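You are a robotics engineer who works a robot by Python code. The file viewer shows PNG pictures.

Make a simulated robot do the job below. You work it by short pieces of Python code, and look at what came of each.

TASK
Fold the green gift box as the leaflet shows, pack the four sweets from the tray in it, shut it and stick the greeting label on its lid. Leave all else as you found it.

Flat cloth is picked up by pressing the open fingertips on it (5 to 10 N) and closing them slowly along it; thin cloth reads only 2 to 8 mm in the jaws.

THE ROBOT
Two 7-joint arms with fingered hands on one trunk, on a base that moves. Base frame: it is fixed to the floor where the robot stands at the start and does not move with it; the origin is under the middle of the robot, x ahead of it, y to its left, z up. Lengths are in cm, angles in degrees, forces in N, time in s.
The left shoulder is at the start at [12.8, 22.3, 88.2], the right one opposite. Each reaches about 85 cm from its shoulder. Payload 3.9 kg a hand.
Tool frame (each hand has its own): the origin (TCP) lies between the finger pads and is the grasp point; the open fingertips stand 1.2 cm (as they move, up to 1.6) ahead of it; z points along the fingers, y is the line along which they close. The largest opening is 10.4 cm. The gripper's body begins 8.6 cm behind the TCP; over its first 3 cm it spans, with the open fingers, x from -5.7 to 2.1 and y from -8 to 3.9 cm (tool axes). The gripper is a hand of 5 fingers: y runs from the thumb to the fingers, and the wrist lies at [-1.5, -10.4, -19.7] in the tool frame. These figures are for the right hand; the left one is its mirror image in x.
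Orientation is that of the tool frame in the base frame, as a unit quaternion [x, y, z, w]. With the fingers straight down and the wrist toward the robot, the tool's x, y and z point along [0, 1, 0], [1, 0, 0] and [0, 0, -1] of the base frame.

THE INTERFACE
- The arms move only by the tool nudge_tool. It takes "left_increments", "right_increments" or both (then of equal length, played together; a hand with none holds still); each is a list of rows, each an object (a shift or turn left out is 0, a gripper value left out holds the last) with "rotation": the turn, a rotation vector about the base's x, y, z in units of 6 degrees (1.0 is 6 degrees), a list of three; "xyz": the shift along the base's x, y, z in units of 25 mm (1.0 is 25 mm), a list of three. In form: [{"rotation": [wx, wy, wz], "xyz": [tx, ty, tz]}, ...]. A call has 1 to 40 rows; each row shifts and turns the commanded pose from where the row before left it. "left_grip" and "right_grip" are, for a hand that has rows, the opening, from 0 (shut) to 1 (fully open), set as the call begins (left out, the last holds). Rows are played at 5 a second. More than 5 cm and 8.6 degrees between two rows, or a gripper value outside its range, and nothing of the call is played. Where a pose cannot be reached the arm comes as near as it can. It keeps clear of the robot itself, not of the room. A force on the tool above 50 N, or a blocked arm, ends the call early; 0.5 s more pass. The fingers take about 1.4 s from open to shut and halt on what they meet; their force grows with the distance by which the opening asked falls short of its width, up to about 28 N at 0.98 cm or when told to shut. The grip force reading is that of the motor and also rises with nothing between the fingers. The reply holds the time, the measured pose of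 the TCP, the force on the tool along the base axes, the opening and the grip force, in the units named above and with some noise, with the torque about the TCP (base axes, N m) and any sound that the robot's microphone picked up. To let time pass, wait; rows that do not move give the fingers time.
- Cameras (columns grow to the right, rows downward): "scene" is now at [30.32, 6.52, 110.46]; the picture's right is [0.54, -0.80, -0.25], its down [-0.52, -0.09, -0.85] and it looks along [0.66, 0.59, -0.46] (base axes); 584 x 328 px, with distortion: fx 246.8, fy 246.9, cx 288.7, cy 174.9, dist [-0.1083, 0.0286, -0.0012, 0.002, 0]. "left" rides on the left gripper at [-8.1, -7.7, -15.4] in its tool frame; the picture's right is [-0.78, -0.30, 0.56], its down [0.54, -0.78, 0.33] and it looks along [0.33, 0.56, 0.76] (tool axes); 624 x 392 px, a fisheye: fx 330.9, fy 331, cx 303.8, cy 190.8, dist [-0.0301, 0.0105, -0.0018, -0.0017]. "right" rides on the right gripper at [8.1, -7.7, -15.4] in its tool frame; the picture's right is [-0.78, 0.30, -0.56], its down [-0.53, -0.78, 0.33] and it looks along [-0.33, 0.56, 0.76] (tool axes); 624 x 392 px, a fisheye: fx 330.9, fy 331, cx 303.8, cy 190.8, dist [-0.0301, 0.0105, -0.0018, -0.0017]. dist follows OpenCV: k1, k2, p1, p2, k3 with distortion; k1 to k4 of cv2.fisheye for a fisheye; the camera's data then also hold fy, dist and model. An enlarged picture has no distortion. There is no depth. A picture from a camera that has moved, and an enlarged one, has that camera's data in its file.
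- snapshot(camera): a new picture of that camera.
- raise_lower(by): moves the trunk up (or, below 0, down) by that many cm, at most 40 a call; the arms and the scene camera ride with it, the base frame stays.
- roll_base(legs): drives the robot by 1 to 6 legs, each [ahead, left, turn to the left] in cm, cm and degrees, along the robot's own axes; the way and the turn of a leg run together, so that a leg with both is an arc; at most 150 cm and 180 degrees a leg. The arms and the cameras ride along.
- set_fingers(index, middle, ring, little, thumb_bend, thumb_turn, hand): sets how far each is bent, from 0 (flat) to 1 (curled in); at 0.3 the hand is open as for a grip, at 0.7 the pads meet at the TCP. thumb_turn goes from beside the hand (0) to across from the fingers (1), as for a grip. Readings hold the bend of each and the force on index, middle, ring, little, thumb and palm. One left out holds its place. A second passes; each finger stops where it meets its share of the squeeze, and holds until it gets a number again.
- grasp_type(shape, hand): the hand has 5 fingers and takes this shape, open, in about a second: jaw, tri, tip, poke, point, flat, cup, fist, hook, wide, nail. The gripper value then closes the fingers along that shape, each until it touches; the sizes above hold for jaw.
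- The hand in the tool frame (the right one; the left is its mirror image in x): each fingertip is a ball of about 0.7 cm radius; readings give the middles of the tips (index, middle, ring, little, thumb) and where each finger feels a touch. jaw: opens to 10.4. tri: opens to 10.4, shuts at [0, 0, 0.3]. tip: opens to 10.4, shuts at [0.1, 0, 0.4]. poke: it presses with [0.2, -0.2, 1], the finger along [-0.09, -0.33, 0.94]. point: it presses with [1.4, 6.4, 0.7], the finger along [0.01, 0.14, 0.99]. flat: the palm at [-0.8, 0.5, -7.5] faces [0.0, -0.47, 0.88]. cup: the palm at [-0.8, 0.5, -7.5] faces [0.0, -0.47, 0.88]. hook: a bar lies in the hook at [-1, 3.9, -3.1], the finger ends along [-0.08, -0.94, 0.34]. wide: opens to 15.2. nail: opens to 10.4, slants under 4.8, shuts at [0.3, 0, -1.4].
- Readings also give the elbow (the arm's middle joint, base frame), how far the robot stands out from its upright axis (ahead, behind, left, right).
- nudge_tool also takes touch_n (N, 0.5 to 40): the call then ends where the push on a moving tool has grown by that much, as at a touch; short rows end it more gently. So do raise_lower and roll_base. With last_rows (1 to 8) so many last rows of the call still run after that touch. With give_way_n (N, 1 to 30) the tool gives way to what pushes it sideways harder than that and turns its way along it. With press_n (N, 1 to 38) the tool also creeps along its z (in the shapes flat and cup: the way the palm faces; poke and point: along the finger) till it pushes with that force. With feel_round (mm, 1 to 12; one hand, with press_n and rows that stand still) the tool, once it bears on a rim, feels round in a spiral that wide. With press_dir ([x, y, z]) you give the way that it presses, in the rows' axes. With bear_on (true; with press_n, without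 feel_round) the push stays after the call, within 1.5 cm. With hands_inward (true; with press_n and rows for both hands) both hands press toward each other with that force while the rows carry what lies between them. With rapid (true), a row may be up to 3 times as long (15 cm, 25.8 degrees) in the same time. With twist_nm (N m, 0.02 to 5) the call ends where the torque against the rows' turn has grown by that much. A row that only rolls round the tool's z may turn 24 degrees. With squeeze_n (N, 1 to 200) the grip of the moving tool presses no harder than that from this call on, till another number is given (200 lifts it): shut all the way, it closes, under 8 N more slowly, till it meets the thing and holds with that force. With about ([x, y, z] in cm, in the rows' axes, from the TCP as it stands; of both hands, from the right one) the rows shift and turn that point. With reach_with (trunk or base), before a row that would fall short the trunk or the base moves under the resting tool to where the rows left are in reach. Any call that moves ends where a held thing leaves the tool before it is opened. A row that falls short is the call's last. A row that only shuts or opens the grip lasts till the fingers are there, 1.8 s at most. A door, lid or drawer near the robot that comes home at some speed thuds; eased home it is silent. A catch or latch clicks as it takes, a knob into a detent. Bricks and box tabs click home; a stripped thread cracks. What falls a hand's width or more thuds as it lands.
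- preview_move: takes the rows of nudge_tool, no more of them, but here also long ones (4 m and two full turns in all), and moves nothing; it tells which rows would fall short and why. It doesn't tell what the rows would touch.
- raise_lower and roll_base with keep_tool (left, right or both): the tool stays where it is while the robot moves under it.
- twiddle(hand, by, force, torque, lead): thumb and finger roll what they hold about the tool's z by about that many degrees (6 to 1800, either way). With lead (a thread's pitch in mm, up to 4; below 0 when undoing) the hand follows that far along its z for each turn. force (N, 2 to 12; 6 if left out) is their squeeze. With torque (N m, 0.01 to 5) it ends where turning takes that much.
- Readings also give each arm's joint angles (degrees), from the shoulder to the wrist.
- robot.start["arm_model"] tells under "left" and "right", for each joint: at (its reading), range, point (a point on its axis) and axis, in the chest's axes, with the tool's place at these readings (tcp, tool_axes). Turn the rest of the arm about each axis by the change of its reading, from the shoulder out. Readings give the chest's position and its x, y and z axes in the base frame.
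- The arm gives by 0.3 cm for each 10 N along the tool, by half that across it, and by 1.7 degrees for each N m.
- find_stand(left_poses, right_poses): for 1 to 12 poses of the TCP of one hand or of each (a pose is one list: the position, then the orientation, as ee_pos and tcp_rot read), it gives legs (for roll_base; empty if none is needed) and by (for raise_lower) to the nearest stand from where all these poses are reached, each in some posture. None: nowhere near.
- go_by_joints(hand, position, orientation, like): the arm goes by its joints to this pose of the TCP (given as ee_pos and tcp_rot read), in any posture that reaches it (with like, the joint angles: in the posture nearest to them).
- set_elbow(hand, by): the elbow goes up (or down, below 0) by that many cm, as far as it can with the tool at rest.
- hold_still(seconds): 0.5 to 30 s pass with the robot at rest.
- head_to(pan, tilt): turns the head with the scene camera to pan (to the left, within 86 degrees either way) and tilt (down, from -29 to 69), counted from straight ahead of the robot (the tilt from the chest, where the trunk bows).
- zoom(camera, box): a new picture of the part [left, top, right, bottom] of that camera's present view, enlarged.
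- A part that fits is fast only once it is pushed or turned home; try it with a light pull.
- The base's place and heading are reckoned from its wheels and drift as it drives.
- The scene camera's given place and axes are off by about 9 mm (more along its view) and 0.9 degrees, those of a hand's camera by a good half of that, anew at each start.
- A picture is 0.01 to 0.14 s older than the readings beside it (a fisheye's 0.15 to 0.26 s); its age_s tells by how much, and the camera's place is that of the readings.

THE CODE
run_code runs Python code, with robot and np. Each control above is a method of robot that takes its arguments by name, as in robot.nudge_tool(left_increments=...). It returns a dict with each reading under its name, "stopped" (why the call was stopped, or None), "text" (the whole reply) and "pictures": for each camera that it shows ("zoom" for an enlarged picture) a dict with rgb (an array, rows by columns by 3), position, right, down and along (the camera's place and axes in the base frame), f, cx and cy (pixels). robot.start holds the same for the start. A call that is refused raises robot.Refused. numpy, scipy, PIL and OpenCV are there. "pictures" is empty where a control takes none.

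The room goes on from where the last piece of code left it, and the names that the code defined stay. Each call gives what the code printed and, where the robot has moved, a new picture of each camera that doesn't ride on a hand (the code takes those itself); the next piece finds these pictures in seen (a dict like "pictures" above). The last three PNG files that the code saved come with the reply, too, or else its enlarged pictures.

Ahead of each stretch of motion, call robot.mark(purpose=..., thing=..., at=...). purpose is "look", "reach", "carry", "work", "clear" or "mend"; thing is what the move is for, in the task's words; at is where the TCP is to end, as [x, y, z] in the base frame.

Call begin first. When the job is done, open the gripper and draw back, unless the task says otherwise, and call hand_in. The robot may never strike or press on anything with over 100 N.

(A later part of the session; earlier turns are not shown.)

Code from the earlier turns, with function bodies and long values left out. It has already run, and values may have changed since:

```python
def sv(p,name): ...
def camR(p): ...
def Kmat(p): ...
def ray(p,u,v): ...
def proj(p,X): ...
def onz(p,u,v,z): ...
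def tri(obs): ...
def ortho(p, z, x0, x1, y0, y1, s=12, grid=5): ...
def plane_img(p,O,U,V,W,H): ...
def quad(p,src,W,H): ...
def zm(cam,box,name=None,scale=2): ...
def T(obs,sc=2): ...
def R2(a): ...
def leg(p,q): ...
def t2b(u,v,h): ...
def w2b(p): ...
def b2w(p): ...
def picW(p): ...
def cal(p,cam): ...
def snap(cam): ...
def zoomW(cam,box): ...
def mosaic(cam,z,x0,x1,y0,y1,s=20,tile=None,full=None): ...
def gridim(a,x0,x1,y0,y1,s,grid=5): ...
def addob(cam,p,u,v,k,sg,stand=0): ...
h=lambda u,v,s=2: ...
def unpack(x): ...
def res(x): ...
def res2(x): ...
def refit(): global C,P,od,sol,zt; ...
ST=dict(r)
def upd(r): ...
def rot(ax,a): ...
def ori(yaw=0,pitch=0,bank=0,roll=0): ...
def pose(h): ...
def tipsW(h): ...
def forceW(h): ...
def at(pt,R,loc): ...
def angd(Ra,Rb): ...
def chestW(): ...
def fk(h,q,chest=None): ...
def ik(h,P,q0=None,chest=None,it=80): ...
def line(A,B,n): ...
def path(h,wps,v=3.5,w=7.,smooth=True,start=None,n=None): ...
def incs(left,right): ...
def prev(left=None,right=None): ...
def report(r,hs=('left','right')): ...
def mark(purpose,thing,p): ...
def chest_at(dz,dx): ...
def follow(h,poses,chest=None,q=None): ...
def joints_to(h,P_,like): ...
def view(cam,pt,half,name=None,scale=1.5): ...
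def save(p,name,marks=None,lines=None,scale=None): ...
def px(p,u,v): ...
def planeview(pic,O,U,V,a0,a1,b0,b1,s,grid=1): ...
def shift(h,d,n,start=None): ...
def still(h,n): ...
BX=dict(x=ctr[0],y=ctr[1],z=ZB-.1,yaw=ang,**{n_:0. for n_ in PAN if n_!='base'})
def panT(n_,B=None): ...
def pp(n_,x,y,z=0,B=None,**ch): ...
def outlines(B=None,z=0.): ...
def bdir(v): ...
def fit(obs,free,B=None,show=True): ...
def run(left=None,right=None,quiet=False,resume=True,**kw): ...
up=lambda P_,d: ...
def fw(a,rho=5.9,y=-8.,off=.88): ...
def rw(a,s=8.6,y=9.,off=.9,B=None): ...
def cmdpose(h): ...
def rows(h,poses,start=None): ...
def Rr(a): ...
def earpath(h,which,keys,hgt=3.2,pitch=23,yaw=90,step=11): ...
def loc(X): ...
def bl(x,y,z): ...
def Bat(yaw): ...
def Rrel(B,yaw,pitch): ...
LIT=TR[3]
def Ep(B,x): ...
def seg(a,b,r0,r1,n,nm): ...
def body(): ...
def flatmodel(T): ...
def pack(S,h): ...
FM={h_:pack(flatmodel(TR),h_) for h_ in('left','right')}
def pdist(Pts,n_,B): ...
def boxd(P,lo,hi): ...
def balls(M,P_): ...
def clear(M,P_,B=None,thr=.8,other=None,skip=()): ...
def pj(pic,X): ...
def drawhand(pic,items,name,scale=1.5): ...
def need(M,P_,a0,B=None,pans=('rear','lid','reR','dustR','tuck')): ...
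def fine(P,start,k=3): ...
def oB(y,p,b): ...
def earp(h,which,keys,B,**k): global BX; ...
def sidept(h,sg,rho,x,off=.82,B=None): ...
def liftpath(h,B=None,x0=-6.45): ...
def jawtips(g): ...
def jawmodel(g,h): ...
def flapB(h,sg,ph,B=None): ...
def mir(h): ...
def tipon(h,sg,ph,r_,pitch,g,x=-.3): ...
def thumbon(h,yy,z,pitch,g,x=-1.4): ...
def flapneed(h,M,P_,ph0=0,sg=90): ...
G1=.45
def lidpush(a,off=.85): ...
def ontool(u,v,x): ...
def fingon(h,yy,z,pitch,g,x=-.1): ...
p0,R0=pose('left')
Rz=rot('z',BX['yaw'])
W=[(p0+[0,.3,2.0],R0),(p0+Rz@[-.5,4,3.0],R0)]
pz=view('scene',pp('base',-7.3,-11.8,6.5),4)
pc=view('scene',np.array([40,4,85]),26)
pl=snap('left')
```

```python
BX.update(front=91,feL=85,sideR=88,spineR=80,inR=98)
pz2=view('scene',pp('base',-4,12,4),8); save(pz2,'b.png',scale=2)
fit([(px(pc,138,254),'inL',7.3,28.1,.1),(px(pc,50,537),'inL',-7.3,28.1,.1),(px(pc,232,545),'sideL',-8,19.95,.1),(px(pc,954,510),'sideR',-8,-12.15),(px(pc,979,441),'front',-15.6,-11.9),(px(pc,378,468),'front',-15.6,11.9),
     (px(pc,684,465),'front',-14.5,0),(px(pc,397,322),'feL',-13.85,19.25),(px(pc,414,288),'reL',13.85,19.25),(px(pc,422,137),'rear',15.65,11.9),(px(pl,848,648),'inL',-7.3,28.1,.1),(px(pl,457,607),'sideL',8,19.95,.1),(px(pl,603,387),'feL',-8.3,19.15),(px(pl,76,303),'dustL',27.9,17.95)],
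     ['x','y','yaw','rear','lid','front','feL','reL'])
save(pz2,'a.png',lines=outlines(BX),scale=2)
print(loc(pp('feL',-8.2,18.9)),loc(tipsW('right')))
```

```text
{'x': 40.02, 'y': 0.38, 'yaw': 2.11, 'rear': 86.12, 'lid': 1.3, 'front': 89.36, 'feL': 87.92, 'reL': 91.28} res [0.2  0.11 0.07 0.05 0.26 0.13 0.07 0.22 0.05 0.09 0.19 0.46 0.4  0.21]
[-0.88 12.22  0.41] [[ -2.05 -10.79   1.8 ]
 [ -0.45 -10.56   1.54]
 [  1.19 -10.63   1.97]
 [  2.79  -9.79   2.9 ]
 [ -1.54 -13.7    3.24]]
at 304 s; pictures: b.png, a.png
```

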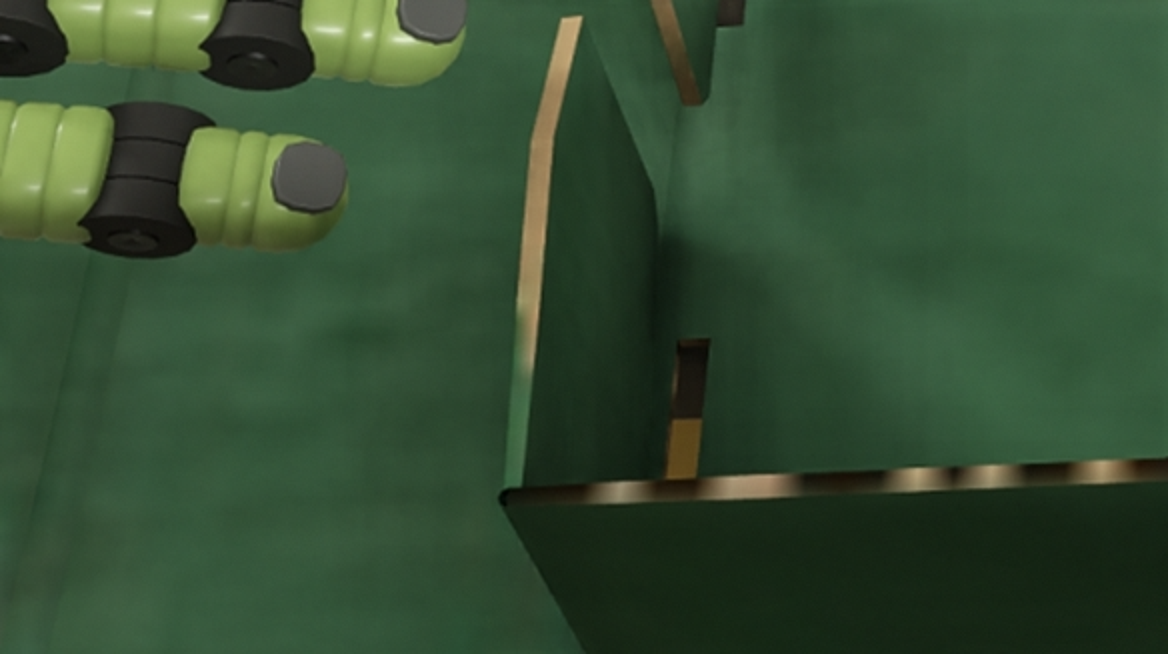

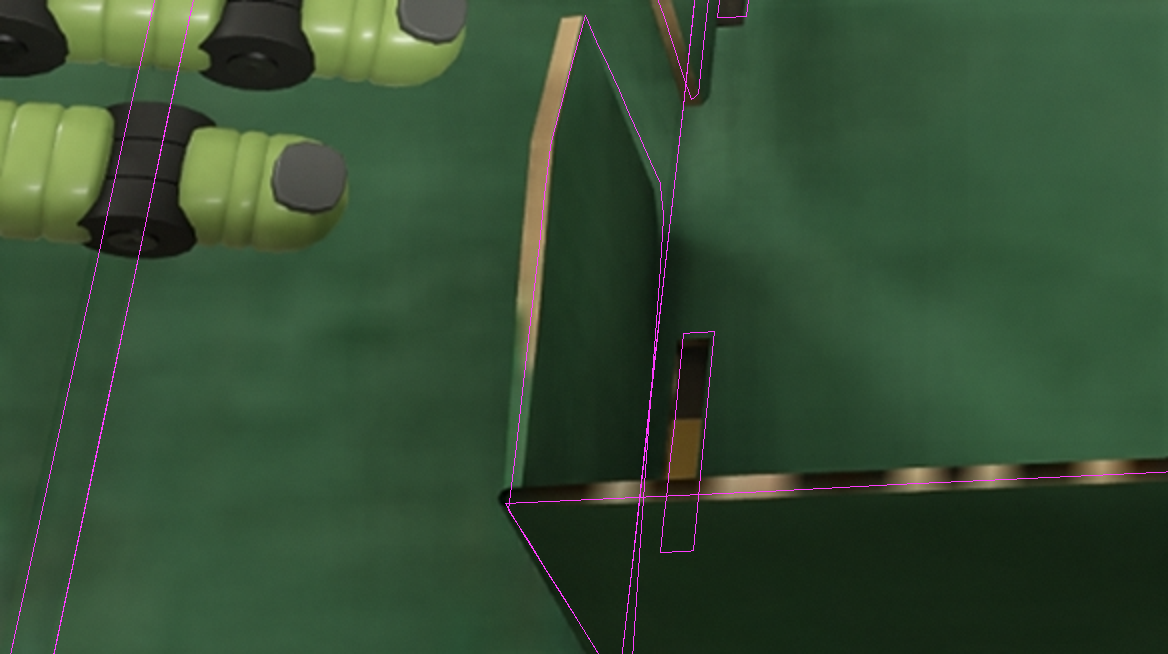

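```python
BX.update(front=90.2,feL=87.)
p0,R0=pose('right'); t=(p0+[0,.2,.6],R0)
mark('work','gift box',t[0])
r=run(right=[t]*3,right_grip=0.,squeeze_n=22,quiet=True)
r=run(right=still('right',4),press_n=16,press_dir=[0,0,-1],bear_on=True); print(loc(tipsW('right')))
sgs,Lp=liftpath('left',x0=-5.8); Rz=rot('z',BX['yaw'])
l0=Lp[0]; p0,R0=pose('left')
W=[(l0[0]+Rz@[-2.0,-1.0,6.6],Rz@ori(-76,22)),(l0[0]+Rz@[-4.9,0,2.8],l0[1]),(l0[0]+Rz@[-4.7,0,-.6],l0[1]),(l0[0]+Rz@[-.9,0,-.8],l0[1]),l0]
A=path('left',W,v=2.6)
for x in A: print(np.round(x[0]+x[1]@(LIT*[-1,1,1]),1),clear(FM['left'],x,thr=1.2))
for sg,x in zip(sgs,Lp): print(sg,clear(FM['left'],x,dict(BX,sideL=sg),thr=1.0))
U=path('left',Lp[1:],v=1.7,start=l0); prev(left=A+U)
pc=view('scene',np.array([40,4,85]),26); save(pc,'a.png',lines=outlines(BX),scale=2)
```

```text
t 306.1 stopped: None
  >> left_mean force: [0.05, -0.21, 0.04]
  >> right_mean force: [1.09, -0.22, 4.09]
  >> right_still pressing with: 16
  >> right_touch: [[0.65, 0.85, 0.43], [-1.24, 1.0, 0.93], [-2.67, 0.65, 0.27], -, [0.08, -2.06, -3.84]]
  >> right joints allow a turn about the tool's z of: [160.0, -170.0]
  >> stops so far: 1, the hardest at 54 N
  right p [ 38.86 -11.52  83.03] z [ 0.03 -0.41 -0.91] y [-0.05  0.91 -0.41] F [-1.92 -0.43  9.7 ] w 1.37 ff [11.4, 9.8, 2.0, 0.0, 24.2, 0.0]
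[[ -2.19 -10.87   2.08]
 [ -0.43 -10.81   2.03]
 [  1.17 -10.86   2.6 ]
 [  2.65 -10.19   3.54]
 [ -1.62 -12.75   3.1 ]]
[39.7 18.6 90.1] []
[38.4 19.7 89.6] []
[37.  20.8 88.8] []
[35.6 21.9 87.9] []
[34.1 23.  86.7] []
[32.6 24.  85.3] []
[31.  24.9 83.8] []
[29.6 25.8 81.8] []
[29.5 26.1 79.5] []
[29.7 26.1 77.5] []
[31.1 26.1 77.4] []
[33.1 26.2 77.3] ['inL/little 0.9-']
[34.4 26.3 78.1] ['inL/ringf 0.0-']
0 ['inL/ringf 0.0-']
10 ['spineL/middle 0.8-', 'inL/ringf 0.0-']
21 ['inL/middle 0.0-']
33 ['inL/middle 0.0-']
45 ['inL/middle -0.0-']
57 ['inL/middle 0.0-']
68 ['inL/middle 0.0-']
78 ['inL/middle 0.0-']
88 ['inL/middle 0.0-']
PREVIEW every row is in reach
left fingertips at the last pose, as now bent (base frame): [[79.9, -6.8, 94.1], [80.1, -4.5, 94.3], [78.6, -2.7, 94.2], [75.4, -1.4, 94.1], [76.6, -11.2, 94.0]]
at 306 s; pictures: scene, a.png
```

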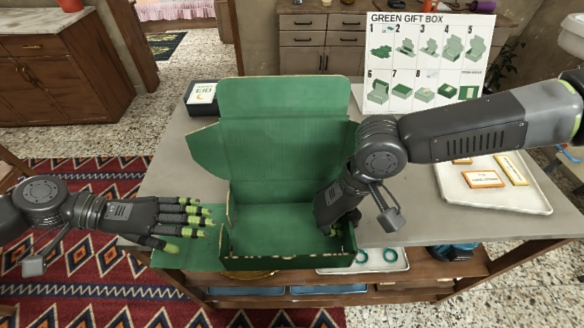

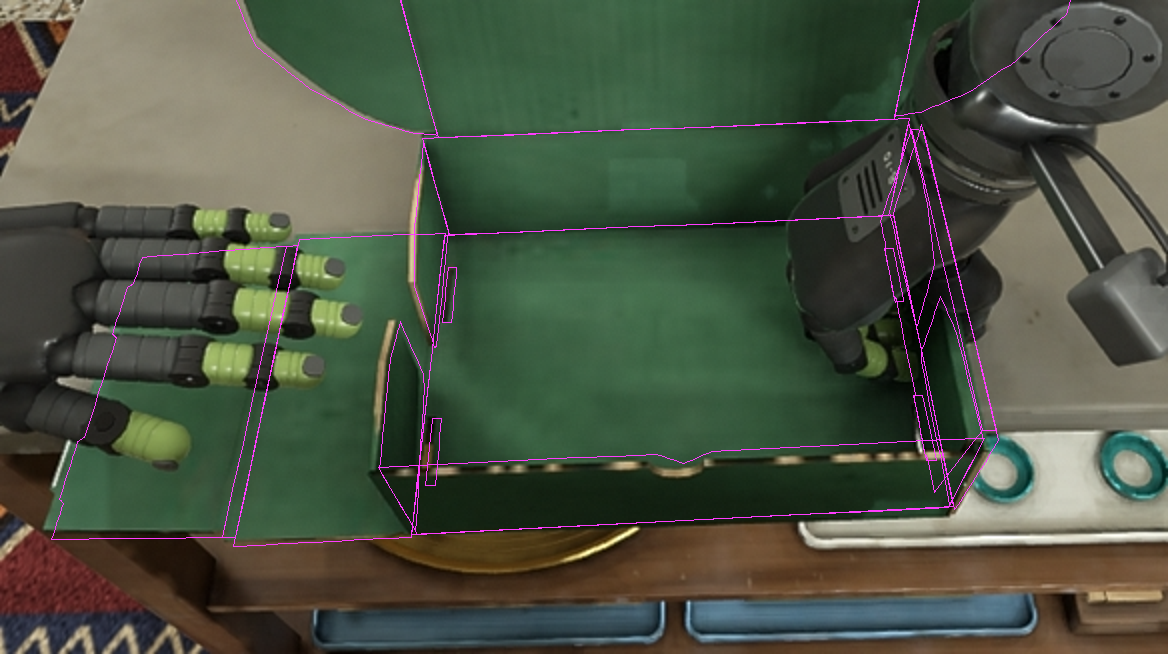

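```python
fit([(px(pc,136,247),'inL',7.3,28.1,.1),(px(pc,43,530),'inL',-7.3,28.1,.1),(px(pc,226,539),'sideL',-8,19.95,.1),(px(pc,953,513),'sideR',-8,-12.15),(px(pc,372,473),'front',-15.6,11.9),
     (px(pc,676,473),'front',-14.5,0),(px(pc,390,321),'feL',-13.85,19.25),(px(pc,411,283),'reL',13.85,19.25),(px(pc,421,134),'rear',15.65,11.9)],['x','y','yaw','rear','front','feL','reL'])
sgs,Lp=liftpath('left',x0=-5.9); Rz=rot('z',BX['yaw'])
l0=Lp[0]
W=[(l0[0]+Rz@[-2.0,-1.0,6.6],Rz@ori(-76,22)),(l0[0]+Rz@[-4.9,0,2.8],l0[1]),(l0[0]+Rz@[-4.7,0,-.6],l0[1]),(l0[0]+Rz@[-.9,0,-.8],l0[1]),l0]
A=path('left',W,v=2.6); U=path('left',Lp[1:],v=1.7,start=l0)
print(l0[0]+l0[1]@(LIT*[-1,1,1]),[clear(FM['left'],x,thr=.3) for x in A])
mark('work','left side wall of the gift box',Lp[-1][0])
r=run(left=A+U[:8]); print(ST['right_finger forces'],forceW('right'))
pc=view('scene',np.array([40,8,85]),26); save(pc,'a.png',lines=outlines(dict(BX,sideL=40)),scale=2)
```

```text
{'x': 40.06, 'y': 0.62, 'yaw': 1.41, 'rear': 85.98, 'front': 86.97, 'feL': 86.08, 'reL': 91.7} res [0.28 0.14 0.04 0.24 0.12 0.04 0.03 0.04 0.06]
[34.67 26.56 78.19] [[], [], [], [], [], [], [], [], [], [], [], [], ['inL/ringf 0.0-']]
t 311.6 stopped: None
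  >> left_touch: [-, [0.63, 11.48, -1.97], -, -, -]
  >> right_still pressing with: 16
  >> right_touch: [[0.62, 0.68, 0.38], [-0.8, 0.77, 0.97], [-2.69, 0.48, 0.18], -, [0.15, -2.13, -3.73]]
  >> left joints allow a turn about the tool's z of: [130.0, -60.0]
  >> stops so far: 1, the hardest at 54 N
  left p [32.56 31.26 80.89] z [ 0.07 -0.41 -0.91] y [ 0.15 -0.9   0.41] F [-0.64  0.63 -0.4 ] w 0.01 ff [0.1, 1.1, 0.1, 0.0, 0.0, 0.1]
[12.9, 6.6, 3.5, 0.1, 25.4, 0.0] [-0.19 -2.88 16.  ]
at 312 s; pictures: scene, a.png
```

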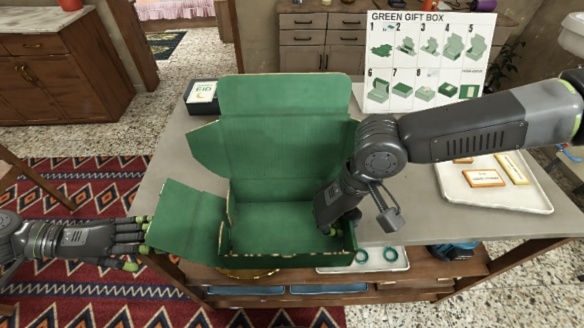

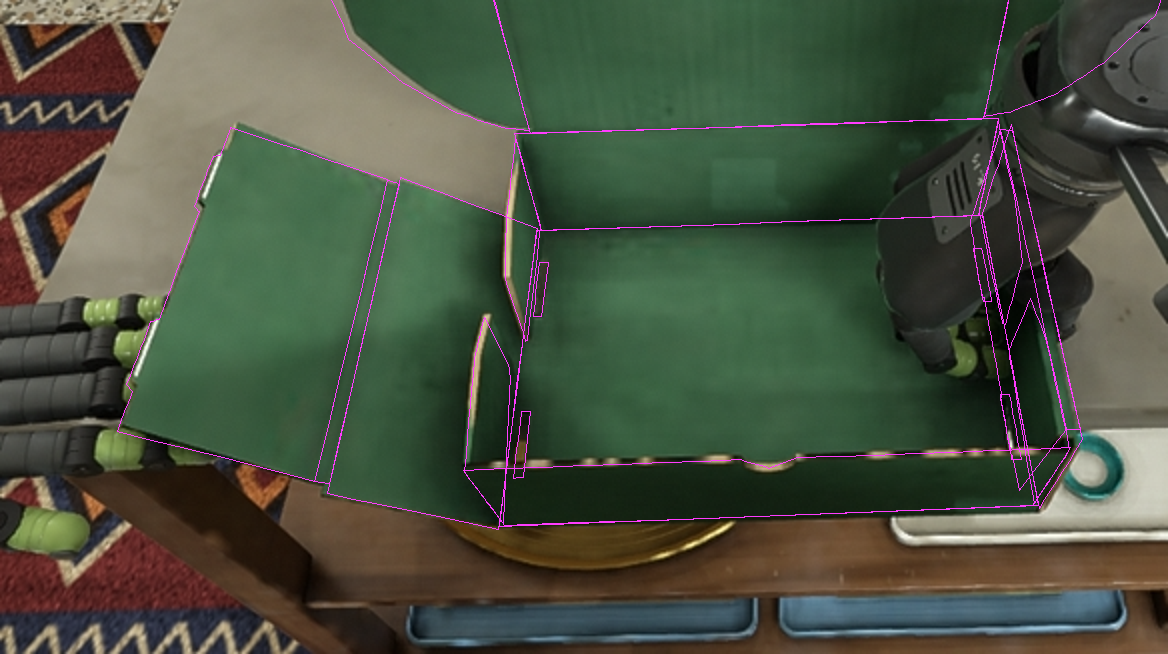

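```python
r=run(left=U[8:],quiet=True); print(ST['left_finger forces'])
r=upd(robot.grasp_type(shape='jaw',hand='left')); print(ST['left_fingertips'])
A1=[tipon('left',76,3,4.2,35,1),tipon('left',86,4,5.7,36,1),tipon('left',90,15,5.9,35,1),tipon('left',90,35,5.9,33,1)]
mark('work','left inner wall of the gift box',A1[-1][0])
P=path('left',A1,v=1.4,w=3)
r=run(left=P); print(ST['left_fingertips'])
Bn=flapB('left',90,35)
pc=view('scene',np.array([40,8,86]),22); save(pc,'a.png',lines=outlines(Bn),scale=2)
pr=view('right',pp('base',0,12,6),11); 
if pr: save(pr,'b.png',lines=outlines(Bn),scale=1.5)
```

```text
[0.0, 0.5, 0.0, 0.1, 0.0, 0.0]
[[-0.56, 5.83, 0.22], [1.07, 6.4, 0.34], [2.83, 6.34, -0.13], [4.54, 6.04, -2.2], [-0.99, -5.22, 0.44]]
t 317.4 stopped: None
  >> left_touch: [-, [0.69, 6.09, 1.1], -, -, -]
  >> right_still pressing with: 16
  >> right_touch: [[0.56, 0.7, 0.43], [-0.77, 0.81, 0.89], [-2.78, 0.48, 0.19], -, [0.16, -2.22, -3.71]]
  >> left joints allow a turn about the tool's z of: [150.0, -30.0]
  >> stops so far: 1, the hardest at 54 N
  left p [38.44 15.   91.05] z [ 0.01 -0.55 -0.84] y [ 0.02 -0.84  0.55] F [0.23 2.34 0.7 ] w 10.3 ff [0.0, 2.0, 0.0, 0.0, 0.0, 0.0]
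[[-0.58, 5.89, 0.33], [1.06, 5.82, 0.42], [2.77, 5.84, 0.01], [4.23, 5.79, -2.03], [0.0, -5.9, 0.17]]
at 317 s; pictures: scene, a.png, b.png
```

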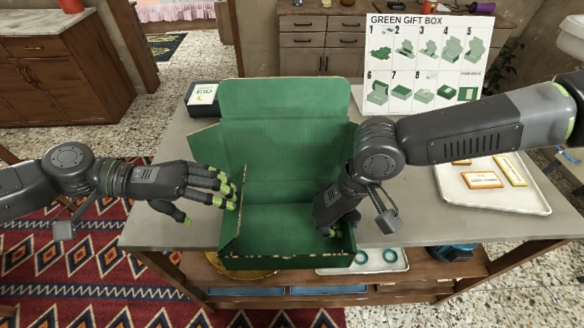

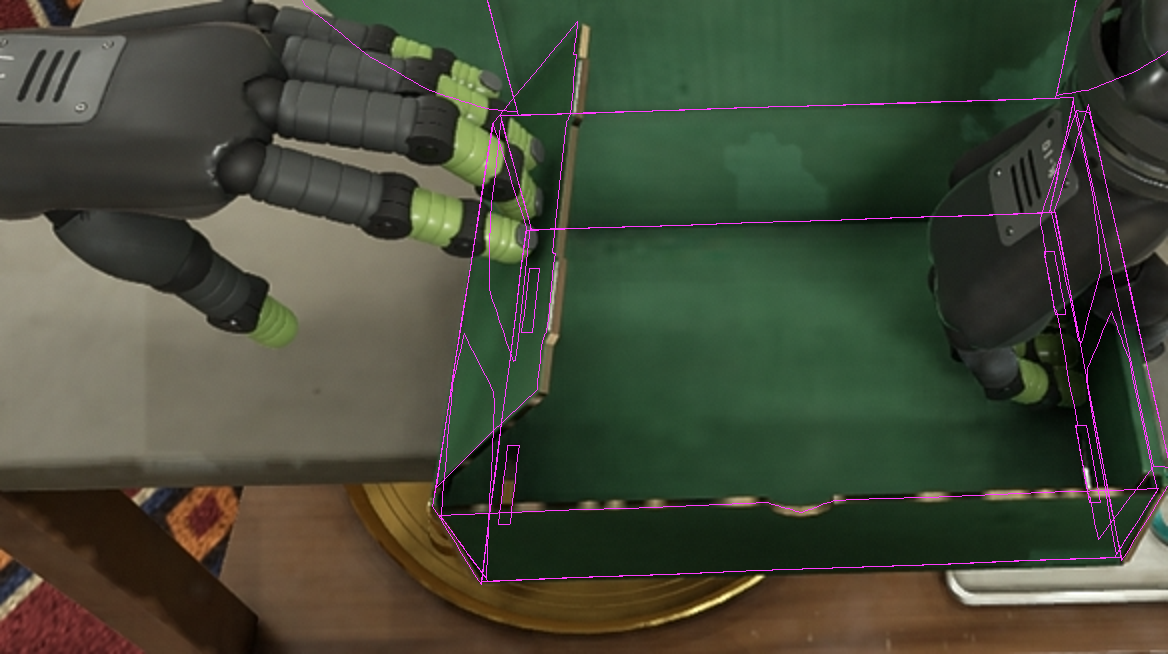

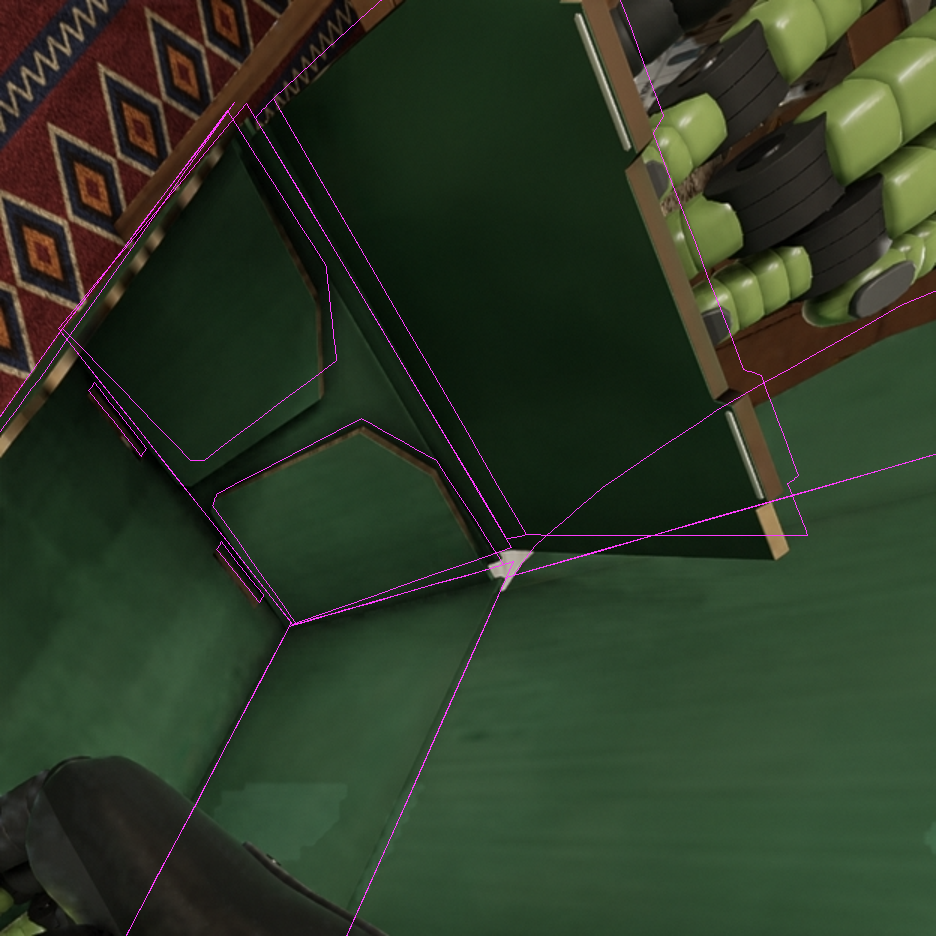

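```python
A2=[tipon('left',90,48,5.4,30,G1),thumbon('left',13.3,8.3,27,G1),thumbon('left',13.15,6.2,22,G1),thumbon('left',13.05,6.0,0,G1),thumbon('left',13.0,5.9,-26,G1)]
print([clear(jawmodel(G1,'left'),x,flapB('left',90,150),thr=1.5,other=(jawmodel(.1,'right'),pose('right')),skip=('inL','spineL','sideL','feL','reL')) for x in A2])
P=path('left',A2,v=.9,w=5); pv=prev(left=P)
mark('work','left inner wall of the gift box',A2[-1][0])
r=run(left=P,left_grip=G1,touch_n=6); print(loc(tipsW('left')))
Bn=flapB('left',90,146)
pc=view('scene',np.array([40,6,86]),22); save(pc,'a.png',lines=outlines(Bn),scale=2)
pr=view('right',pp('base',0,11,4),10); save(pr,'b.png',scale=1.5)
```

```text
[[], [], [], [], []]
PREVIEW every row is in reach
left fingertips at the last pose, as now bent (base frame): [[88.3, -1.8, 82.5], [87.6, -0.3, 82.4], [87.3, 1.4, 82.7], [87.6, 3.1, 84.6], [78.2, -4.7, 87.8]]
t 323.0 stopped: None
  >> left_touch: [-, [1.38, 2.96, 1.28], -, -, [0.0, -3.24, -0.76]]
  >> right_still pressing with: 16
  >> right_touch: [[0.67, 0.68, 0.37], [-0.74, 0.88, 0.89], [-2.8, 0.55, 0.17], -, [0.05, -2.13, -3.66]]
  >> left joints allow a turn about the tool's z of: [130.0, -160.0]
  >> stops so far: 1, the hardest at 54 N
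  left p [38.54 10.5  85.87] z [-0.01  0.44 -0.9 ] y [ 0.03 -0.9  -0.44] F [-1.36  2.96  3.4 ] w 4.88 ff [0.1, 2.2, 0.1, 0.0, 5.7, 0.0]
[[-1.83  7.52  4.  ]
 [-0.14  7.35  3.9 ]
 [ 1.53  7.4   4.48]
 [ 3.06  6.7   5.39]
 [-1.31 13.11  6.88]]
at 323 s; pictures: scene, a.png, b.png
```

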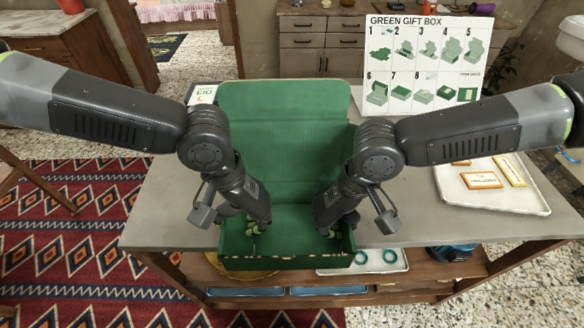

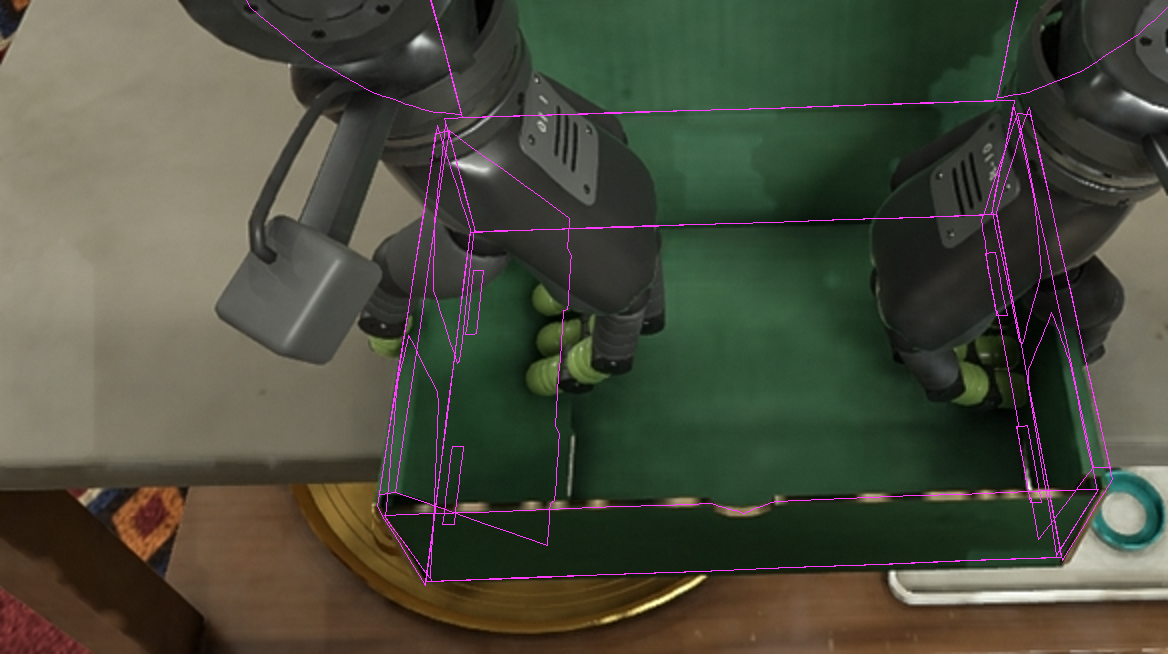

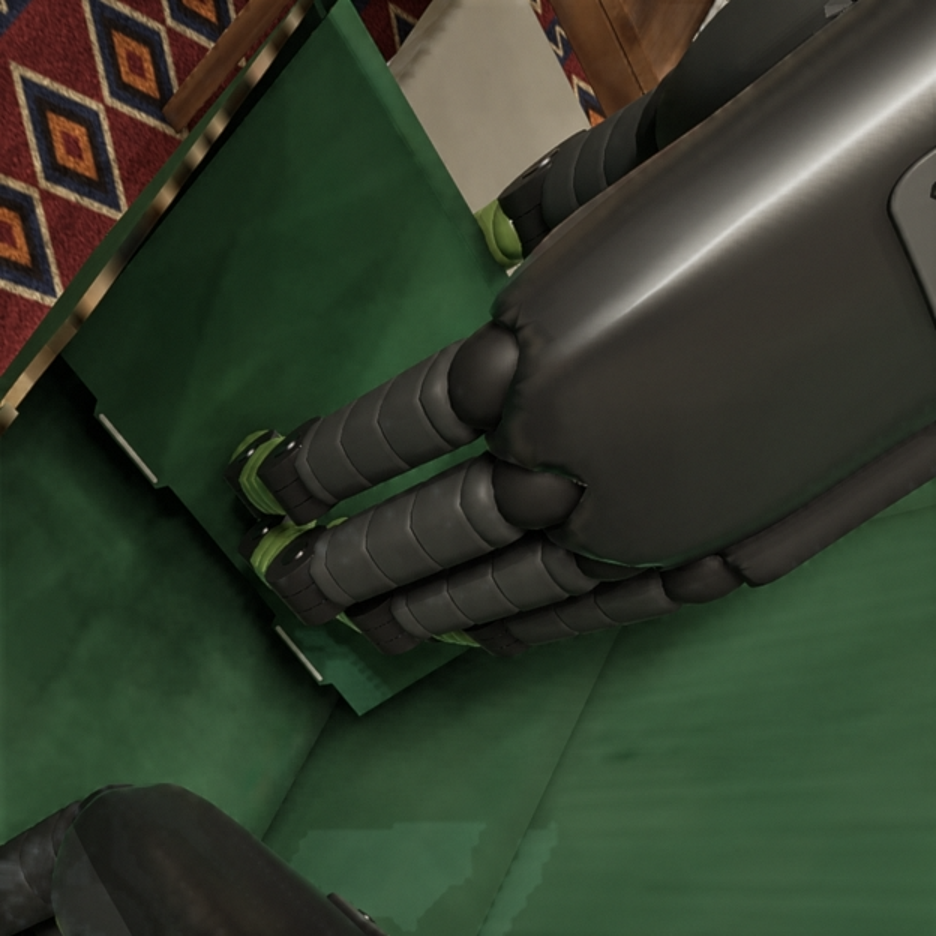

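```python
t2=fingon('left',10.7,2.3,-26,.12,x=-.1); print(t2[0]-pose('left')[0])
mark('work','left inner wall of the gift box',t2[0])
r=run(left=line(pose('left'),t2,5)+[t2]*4,left_grip=0.,squeeze_n=7); print(loc(tipsW('left')),ST['right_finger forces'])
pz=view('scene',pp('base',-6,11.8,5),5); save(pz,'a.png',scale=2)
pr=view('right',pp('base',0,11,3),8); save(pr,'b.png',scale=1.5)
```

```text
[ 0.04  1.78 -2.27]
t 325.2 stopped: None
  >> left_mean force: [2.53, 1.2, 9.03]
  >> left_touch: [[-0.68, 1.78, 0.77], [1.45, 2.09, 1.09], [2.95, 1.71, 0.47], -, [-0.01, -2.83, -3.24]]
  >> right_mean force: [-0.82, -2.59, 15.46]
  >> right_still pressing with: 16
  >> right_touch: [[0.63, 0.7, 0.35], [-0.77, 0.97, 0.91], [-2.81, 0.53, 0.19], -, [0.07, -2.07, -3.55]]
  >> left joints allow a turn about the tool's z of: [140.0, -160.0]
  >> stops so far: 1, the hardest at 54 N
  left p [38.55 11.97 83.85] z [-0.01  0.43 -0.9 ] y [ 0.01 -0.9  -0.43] F [ 0.7  -3.38  9.6 ] w 3.43 ff [6.0, 1.9, 0.7, 0.0, 5.6, 0.0]
[[-1.83  9.65  2.47]
 [-0.13  9.4   2.35]
 [ 1.52  9.57  2.8 ]
 [ 3.03  8.79  3.83]
 [-1.19 13.63  4.41]] [13.0, 8.7, 4.4, 0.0, 24.7, 0.0]
at 325 s; pictures: scene, a.png, b.png
```

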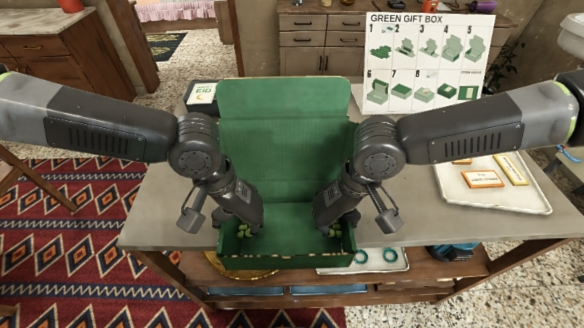

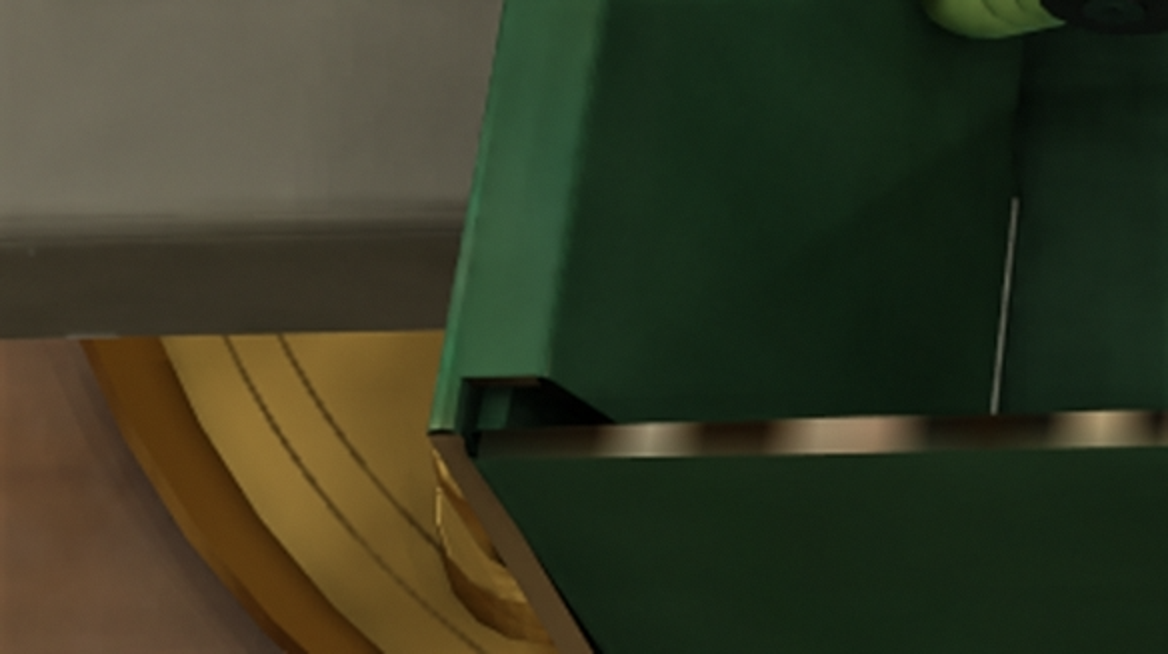

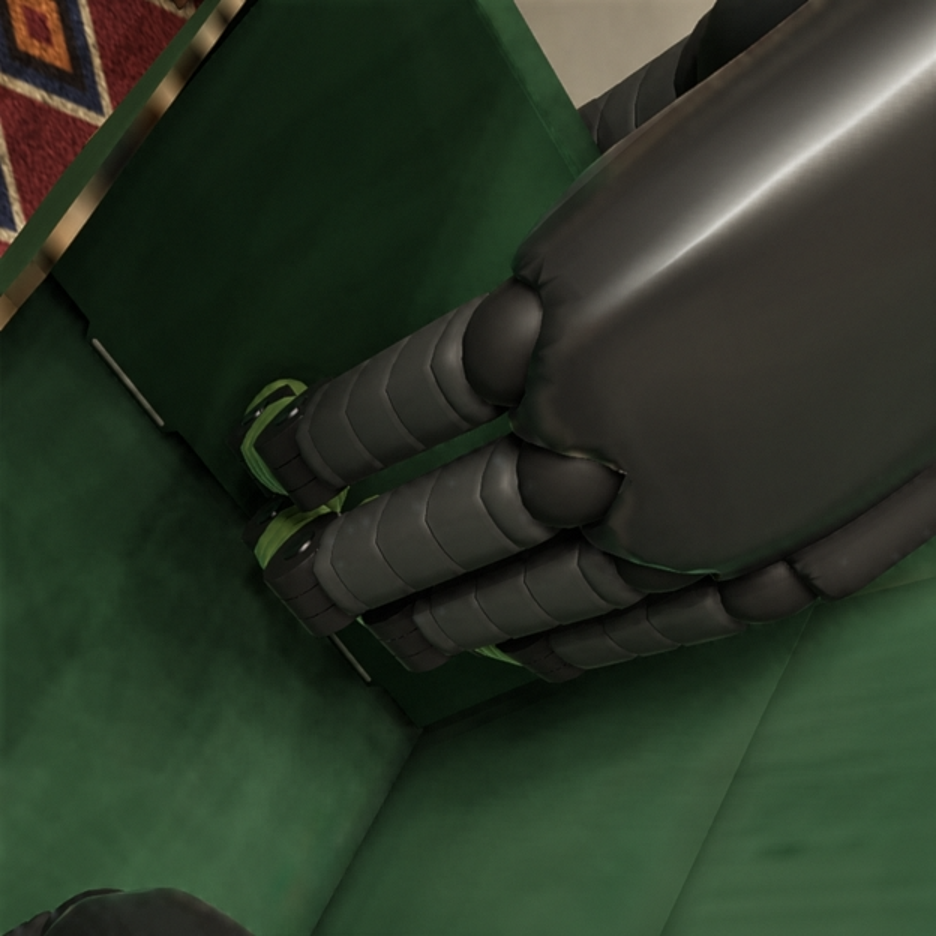

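```python
p0,R0=pose('left'); t=(p0+[0,.1,.45],R0)
r=run(left=line((p0,R0),t,2)+[t]*5,left_grip=0.,squeeze_n=24); print(loc(tipsW('left')),ST['right_finger forces'])
pz=view('scene',pp('base',-6,11.8,5),5); save(pz,'a.png',scale=2)
pr=view('right',pp('base',0,11,3),8); save(pr,'b.png',scale=1.5)
```

```text
t 326.9 stopped: None
  >> left_mean force: [-5.88, -0.55, 3.59]
  >> left_touch: [[-0.59, 0.68, 0.35], [1.33, 0.93, 0.81], -, -, [-0.1, -2.06, -3.25]]
  >> right_mean force: [2.19, -2.73, 16.98]
  >> right_still pressing with: 16
  >> right_touch: [[0.62, 0.7, 0.46], [-0.8, 0.86, 0.94], [-2.9, 0.51, 0.27], -, [0.08, -2.16, -3.61]]
  >> left joints allow a turn about the tool's z of: [140.0, -160.0]
  >> stops so far: 1, the hardest at 54 N
  left p [38.52 12.52 83.95] z [-0.01  0.43 -0.9 ] y [ 0.01 -0.9  -0.43] F [0.33 6.93 4.7 ] w 1.75 ff [10.4, 3.6, 0.0, 0.0, 20.7, 0.0]
[[-1.84 11.03  3.05]
 [-0.21 10.97  3.05]
 [ 1.47 10.75  3.26]
 [ 2.95 10.24  4.28]
 [-1.25 12.9   4.27]] [12.4, 8.0, 4.2, 0.0, 26.4, 0.0]
at 327 s; pictures: scene, a.png, b.png
```

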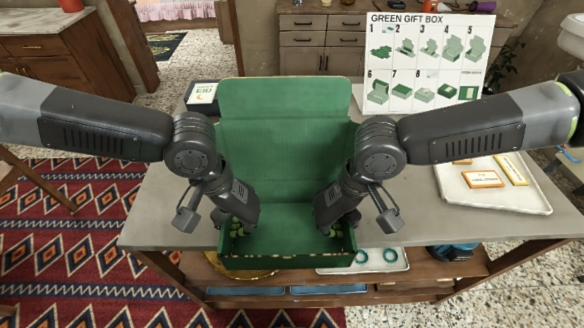

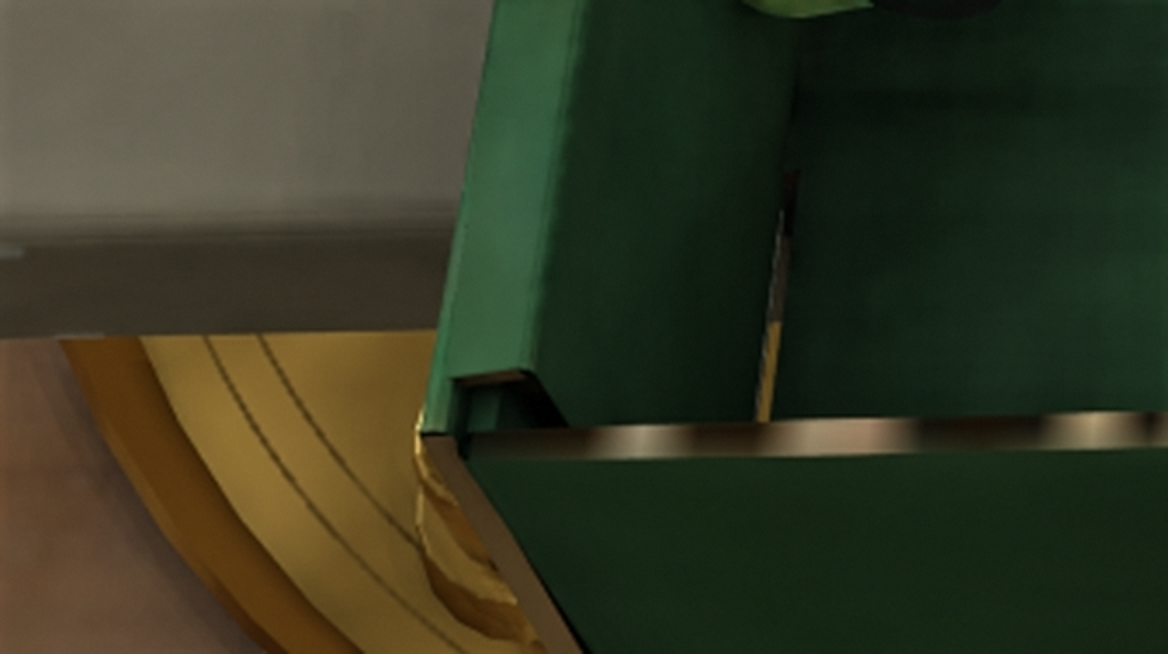

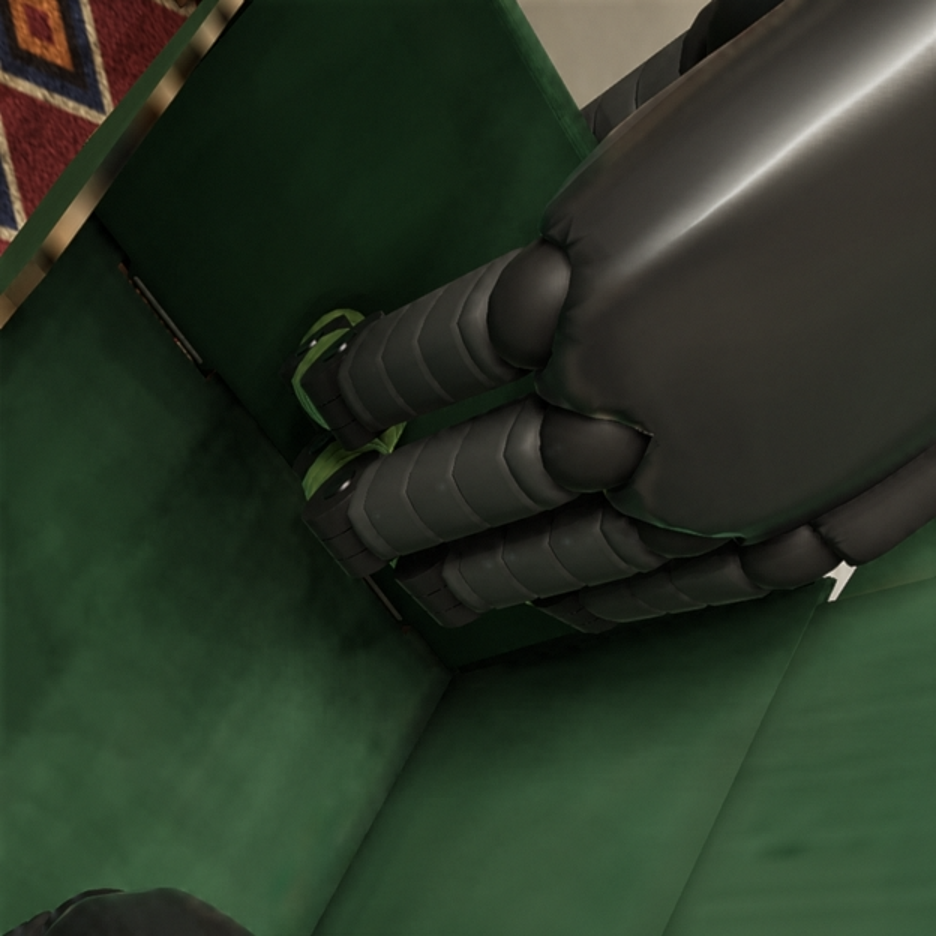

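```python
p0,R0=pose('left'); t=(p0+[0,.15,0],R0)
r=run(left=[t]*5,left_grip=0.,squeeze_n=14,press_n=15,press_dir=[0,0,-1]); print(loc(tipsW('left')))
# carry: both hands rigidly with the box, unloading first
Bt=dict(BX,x=46.6,y=0.,yaw=0.)
def carried(h,f,dz):
    p,R=pose(h); c=np.array([BX['x'],BX['y'],0]); Rz=rot('z',(Bt['yaw']-BX['yaw'])*f); c2=c+f*np.array([Bt['x']-BX['x'],Bt['y']-BX['y'],0])
    return (c2+Rz@(p-c)+[0,0,dz],Rz@R)
dl=forceW('left')[2]*.055+.05; dr=forceW('right')[2]*.055+.05; print(dl,dr)
fs=[0,0,.06,.17,.32,.5,.68,.84,.95,1]
PL=[carried('left',f,dl*(.6 if i==0 else 1)) for i,f in enumerate(fs)]; PR=[carried('right',f,dr*(.6 if i==0 else 1)) for i,f in enumerate(fs)]
pv=prev(PL,PR)
mark('carry','gift box',PR[-1][0])
r=run(PL,PR)
BX.update(x=46.6,y=0.,yaw=0.); BX.update(flapB('left',90,180)); BX.update(flapB('right',90,180))
pc=view('scene',np.array([46,0,85]),26); save(pc,'a.png',lines=outlines(BX),scale=2)
```

```text
t 328.5 stopped: None
  >> left_mean force: [-4.08, -0.91, 10.78]
  >> left_touch: [[-0.66, 0.61, 0.39], [1.23, 0.67, 0.55], [2.8, 0.5, 0.19], -, [-0.16, -2.31, -3.57]]
  >> right_mean force: [0.54, -1.79, 16.44]
  >> right_still pressing with: 16
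  >> right_touch: [[0.63, 0.69, 0.39], [-0.79, 0.83, 0.91], [-2.78, 0.58, 0.23], -, [0.14, -2.16, -3.71]]
  >> left joints allow a turn about the tool's z of: [140.0, -160.0]
  >> stops so far: 1, the hardest at 54 N
  left p [38.49 12.58 83.73] z [-0.01  0.43 -0.9 ] y [ 0.01 -0.9  -0.43] F [-0.23  3.86 11.8 ] w 1.88 ff [7.1, 1.4, 0.3, 0.0, 12.7, 0.0]
[[-1.92 11.24  2.92]
 [-0.13 11.12  2.83]
 [ 1.53 10.95  3.05]
 [ 2.91 10.29  4.07]
 [-1.25 13.16  4.04]]
0.6990000000000001 0.9685
PREVIEW every row is in reach
left fingertips at the last pose, as now bent (base frame): [[80.7, 2.7, 83.0], [80.4, 4.4, 82.9], [79.9, 6.0, 83.1], [80.1, 7.6, 84.1], [78.6, 2.7, 84.1]]
right fingertips at the last pose, as now bent (base frame): [[102.1, 9.6, 82.4], [101.4, 11.2, 82.4], [101.0, 12.8, 82.8], [99.9, 14.0, 83.8], [103.7, 10.7, 83.4]]
t 330.9 stopped: None
  >> left_touch: [[-0.61, 0.74, 0.37], [1.12, 0.76, 0.6], [2.73, 0.62, 0.17], -, [-0.15, -2.04, -3.47]]
  >> right_touch: [[0.64, 0.82, 0.36], [-0.9, 0.88, 0.95], [-2.78, 0.69, 0.27], -, [0.18, -2.03, -3.66]]
  >> left joints allow a turn about the tool's z of: [140.0, -170.0]
  >> right joints allow a turn about the tool's z of: [170.0, -140.0]
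  >> heard: click, click
  >> stops so far: 1, the hardest at 54 N
  left p [45.19 11.89 83.67] z [ 0.    0.43 -0.9 ] y [-0.01 -0.9  -0.43] F [-1.66  1.37  3.2 ] w 1.87 ff [7.1, 1.7, 1.6, 0.0, 11.3, 0.0]
  right p [ 45.14 -12.1   82.89] z [ 0.02 -0.41 -0.91] y [-0.03  0.91 -0.41] F [-3.11  0.79  7.2 ] w 1.47 ff [12.9, 7.2, 4.9, 0.0, 25.1, 0.0]
at 331 s; pictures: scene, a.png
```

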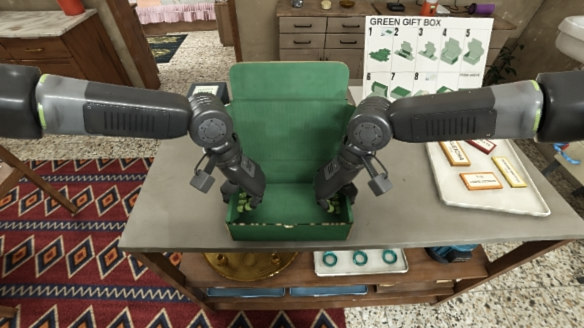

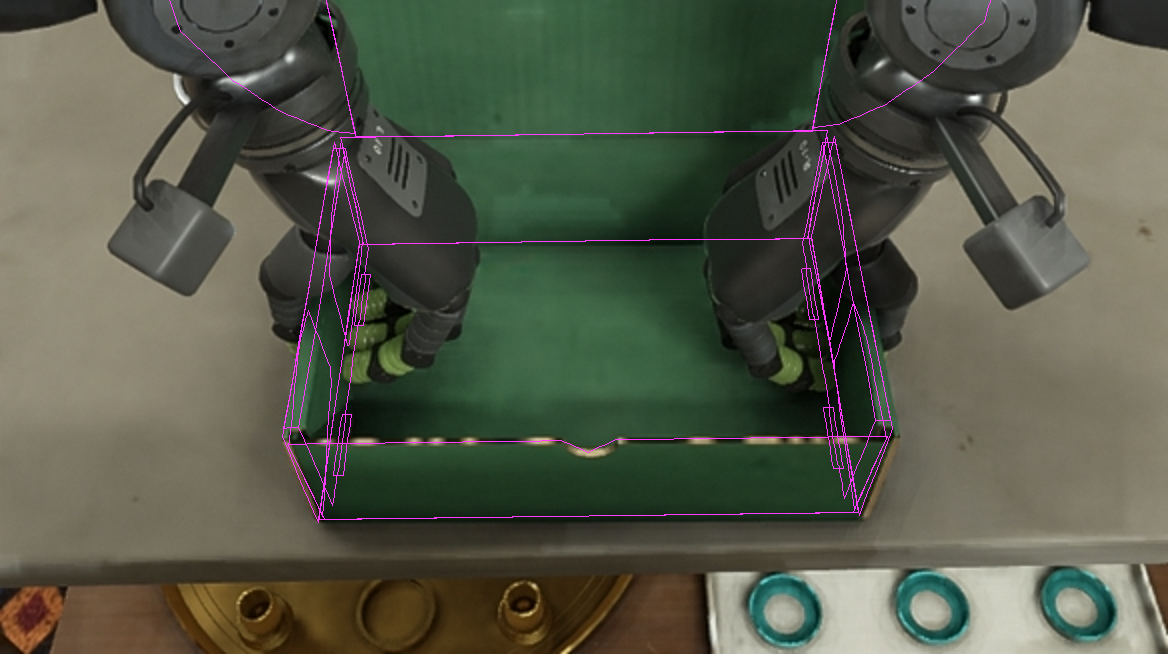

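```python
pt=view('scene',np.array([64,-48,81]),22); save(pt,'a.png',scale=2)
print(ST['heard'],ST['chest position'],ST['head pan, tilt'])
```

```text
click, click [104.24, -33.99, 110.58] [0.1, 44.0]
at 331 s; pictures: a.png
```

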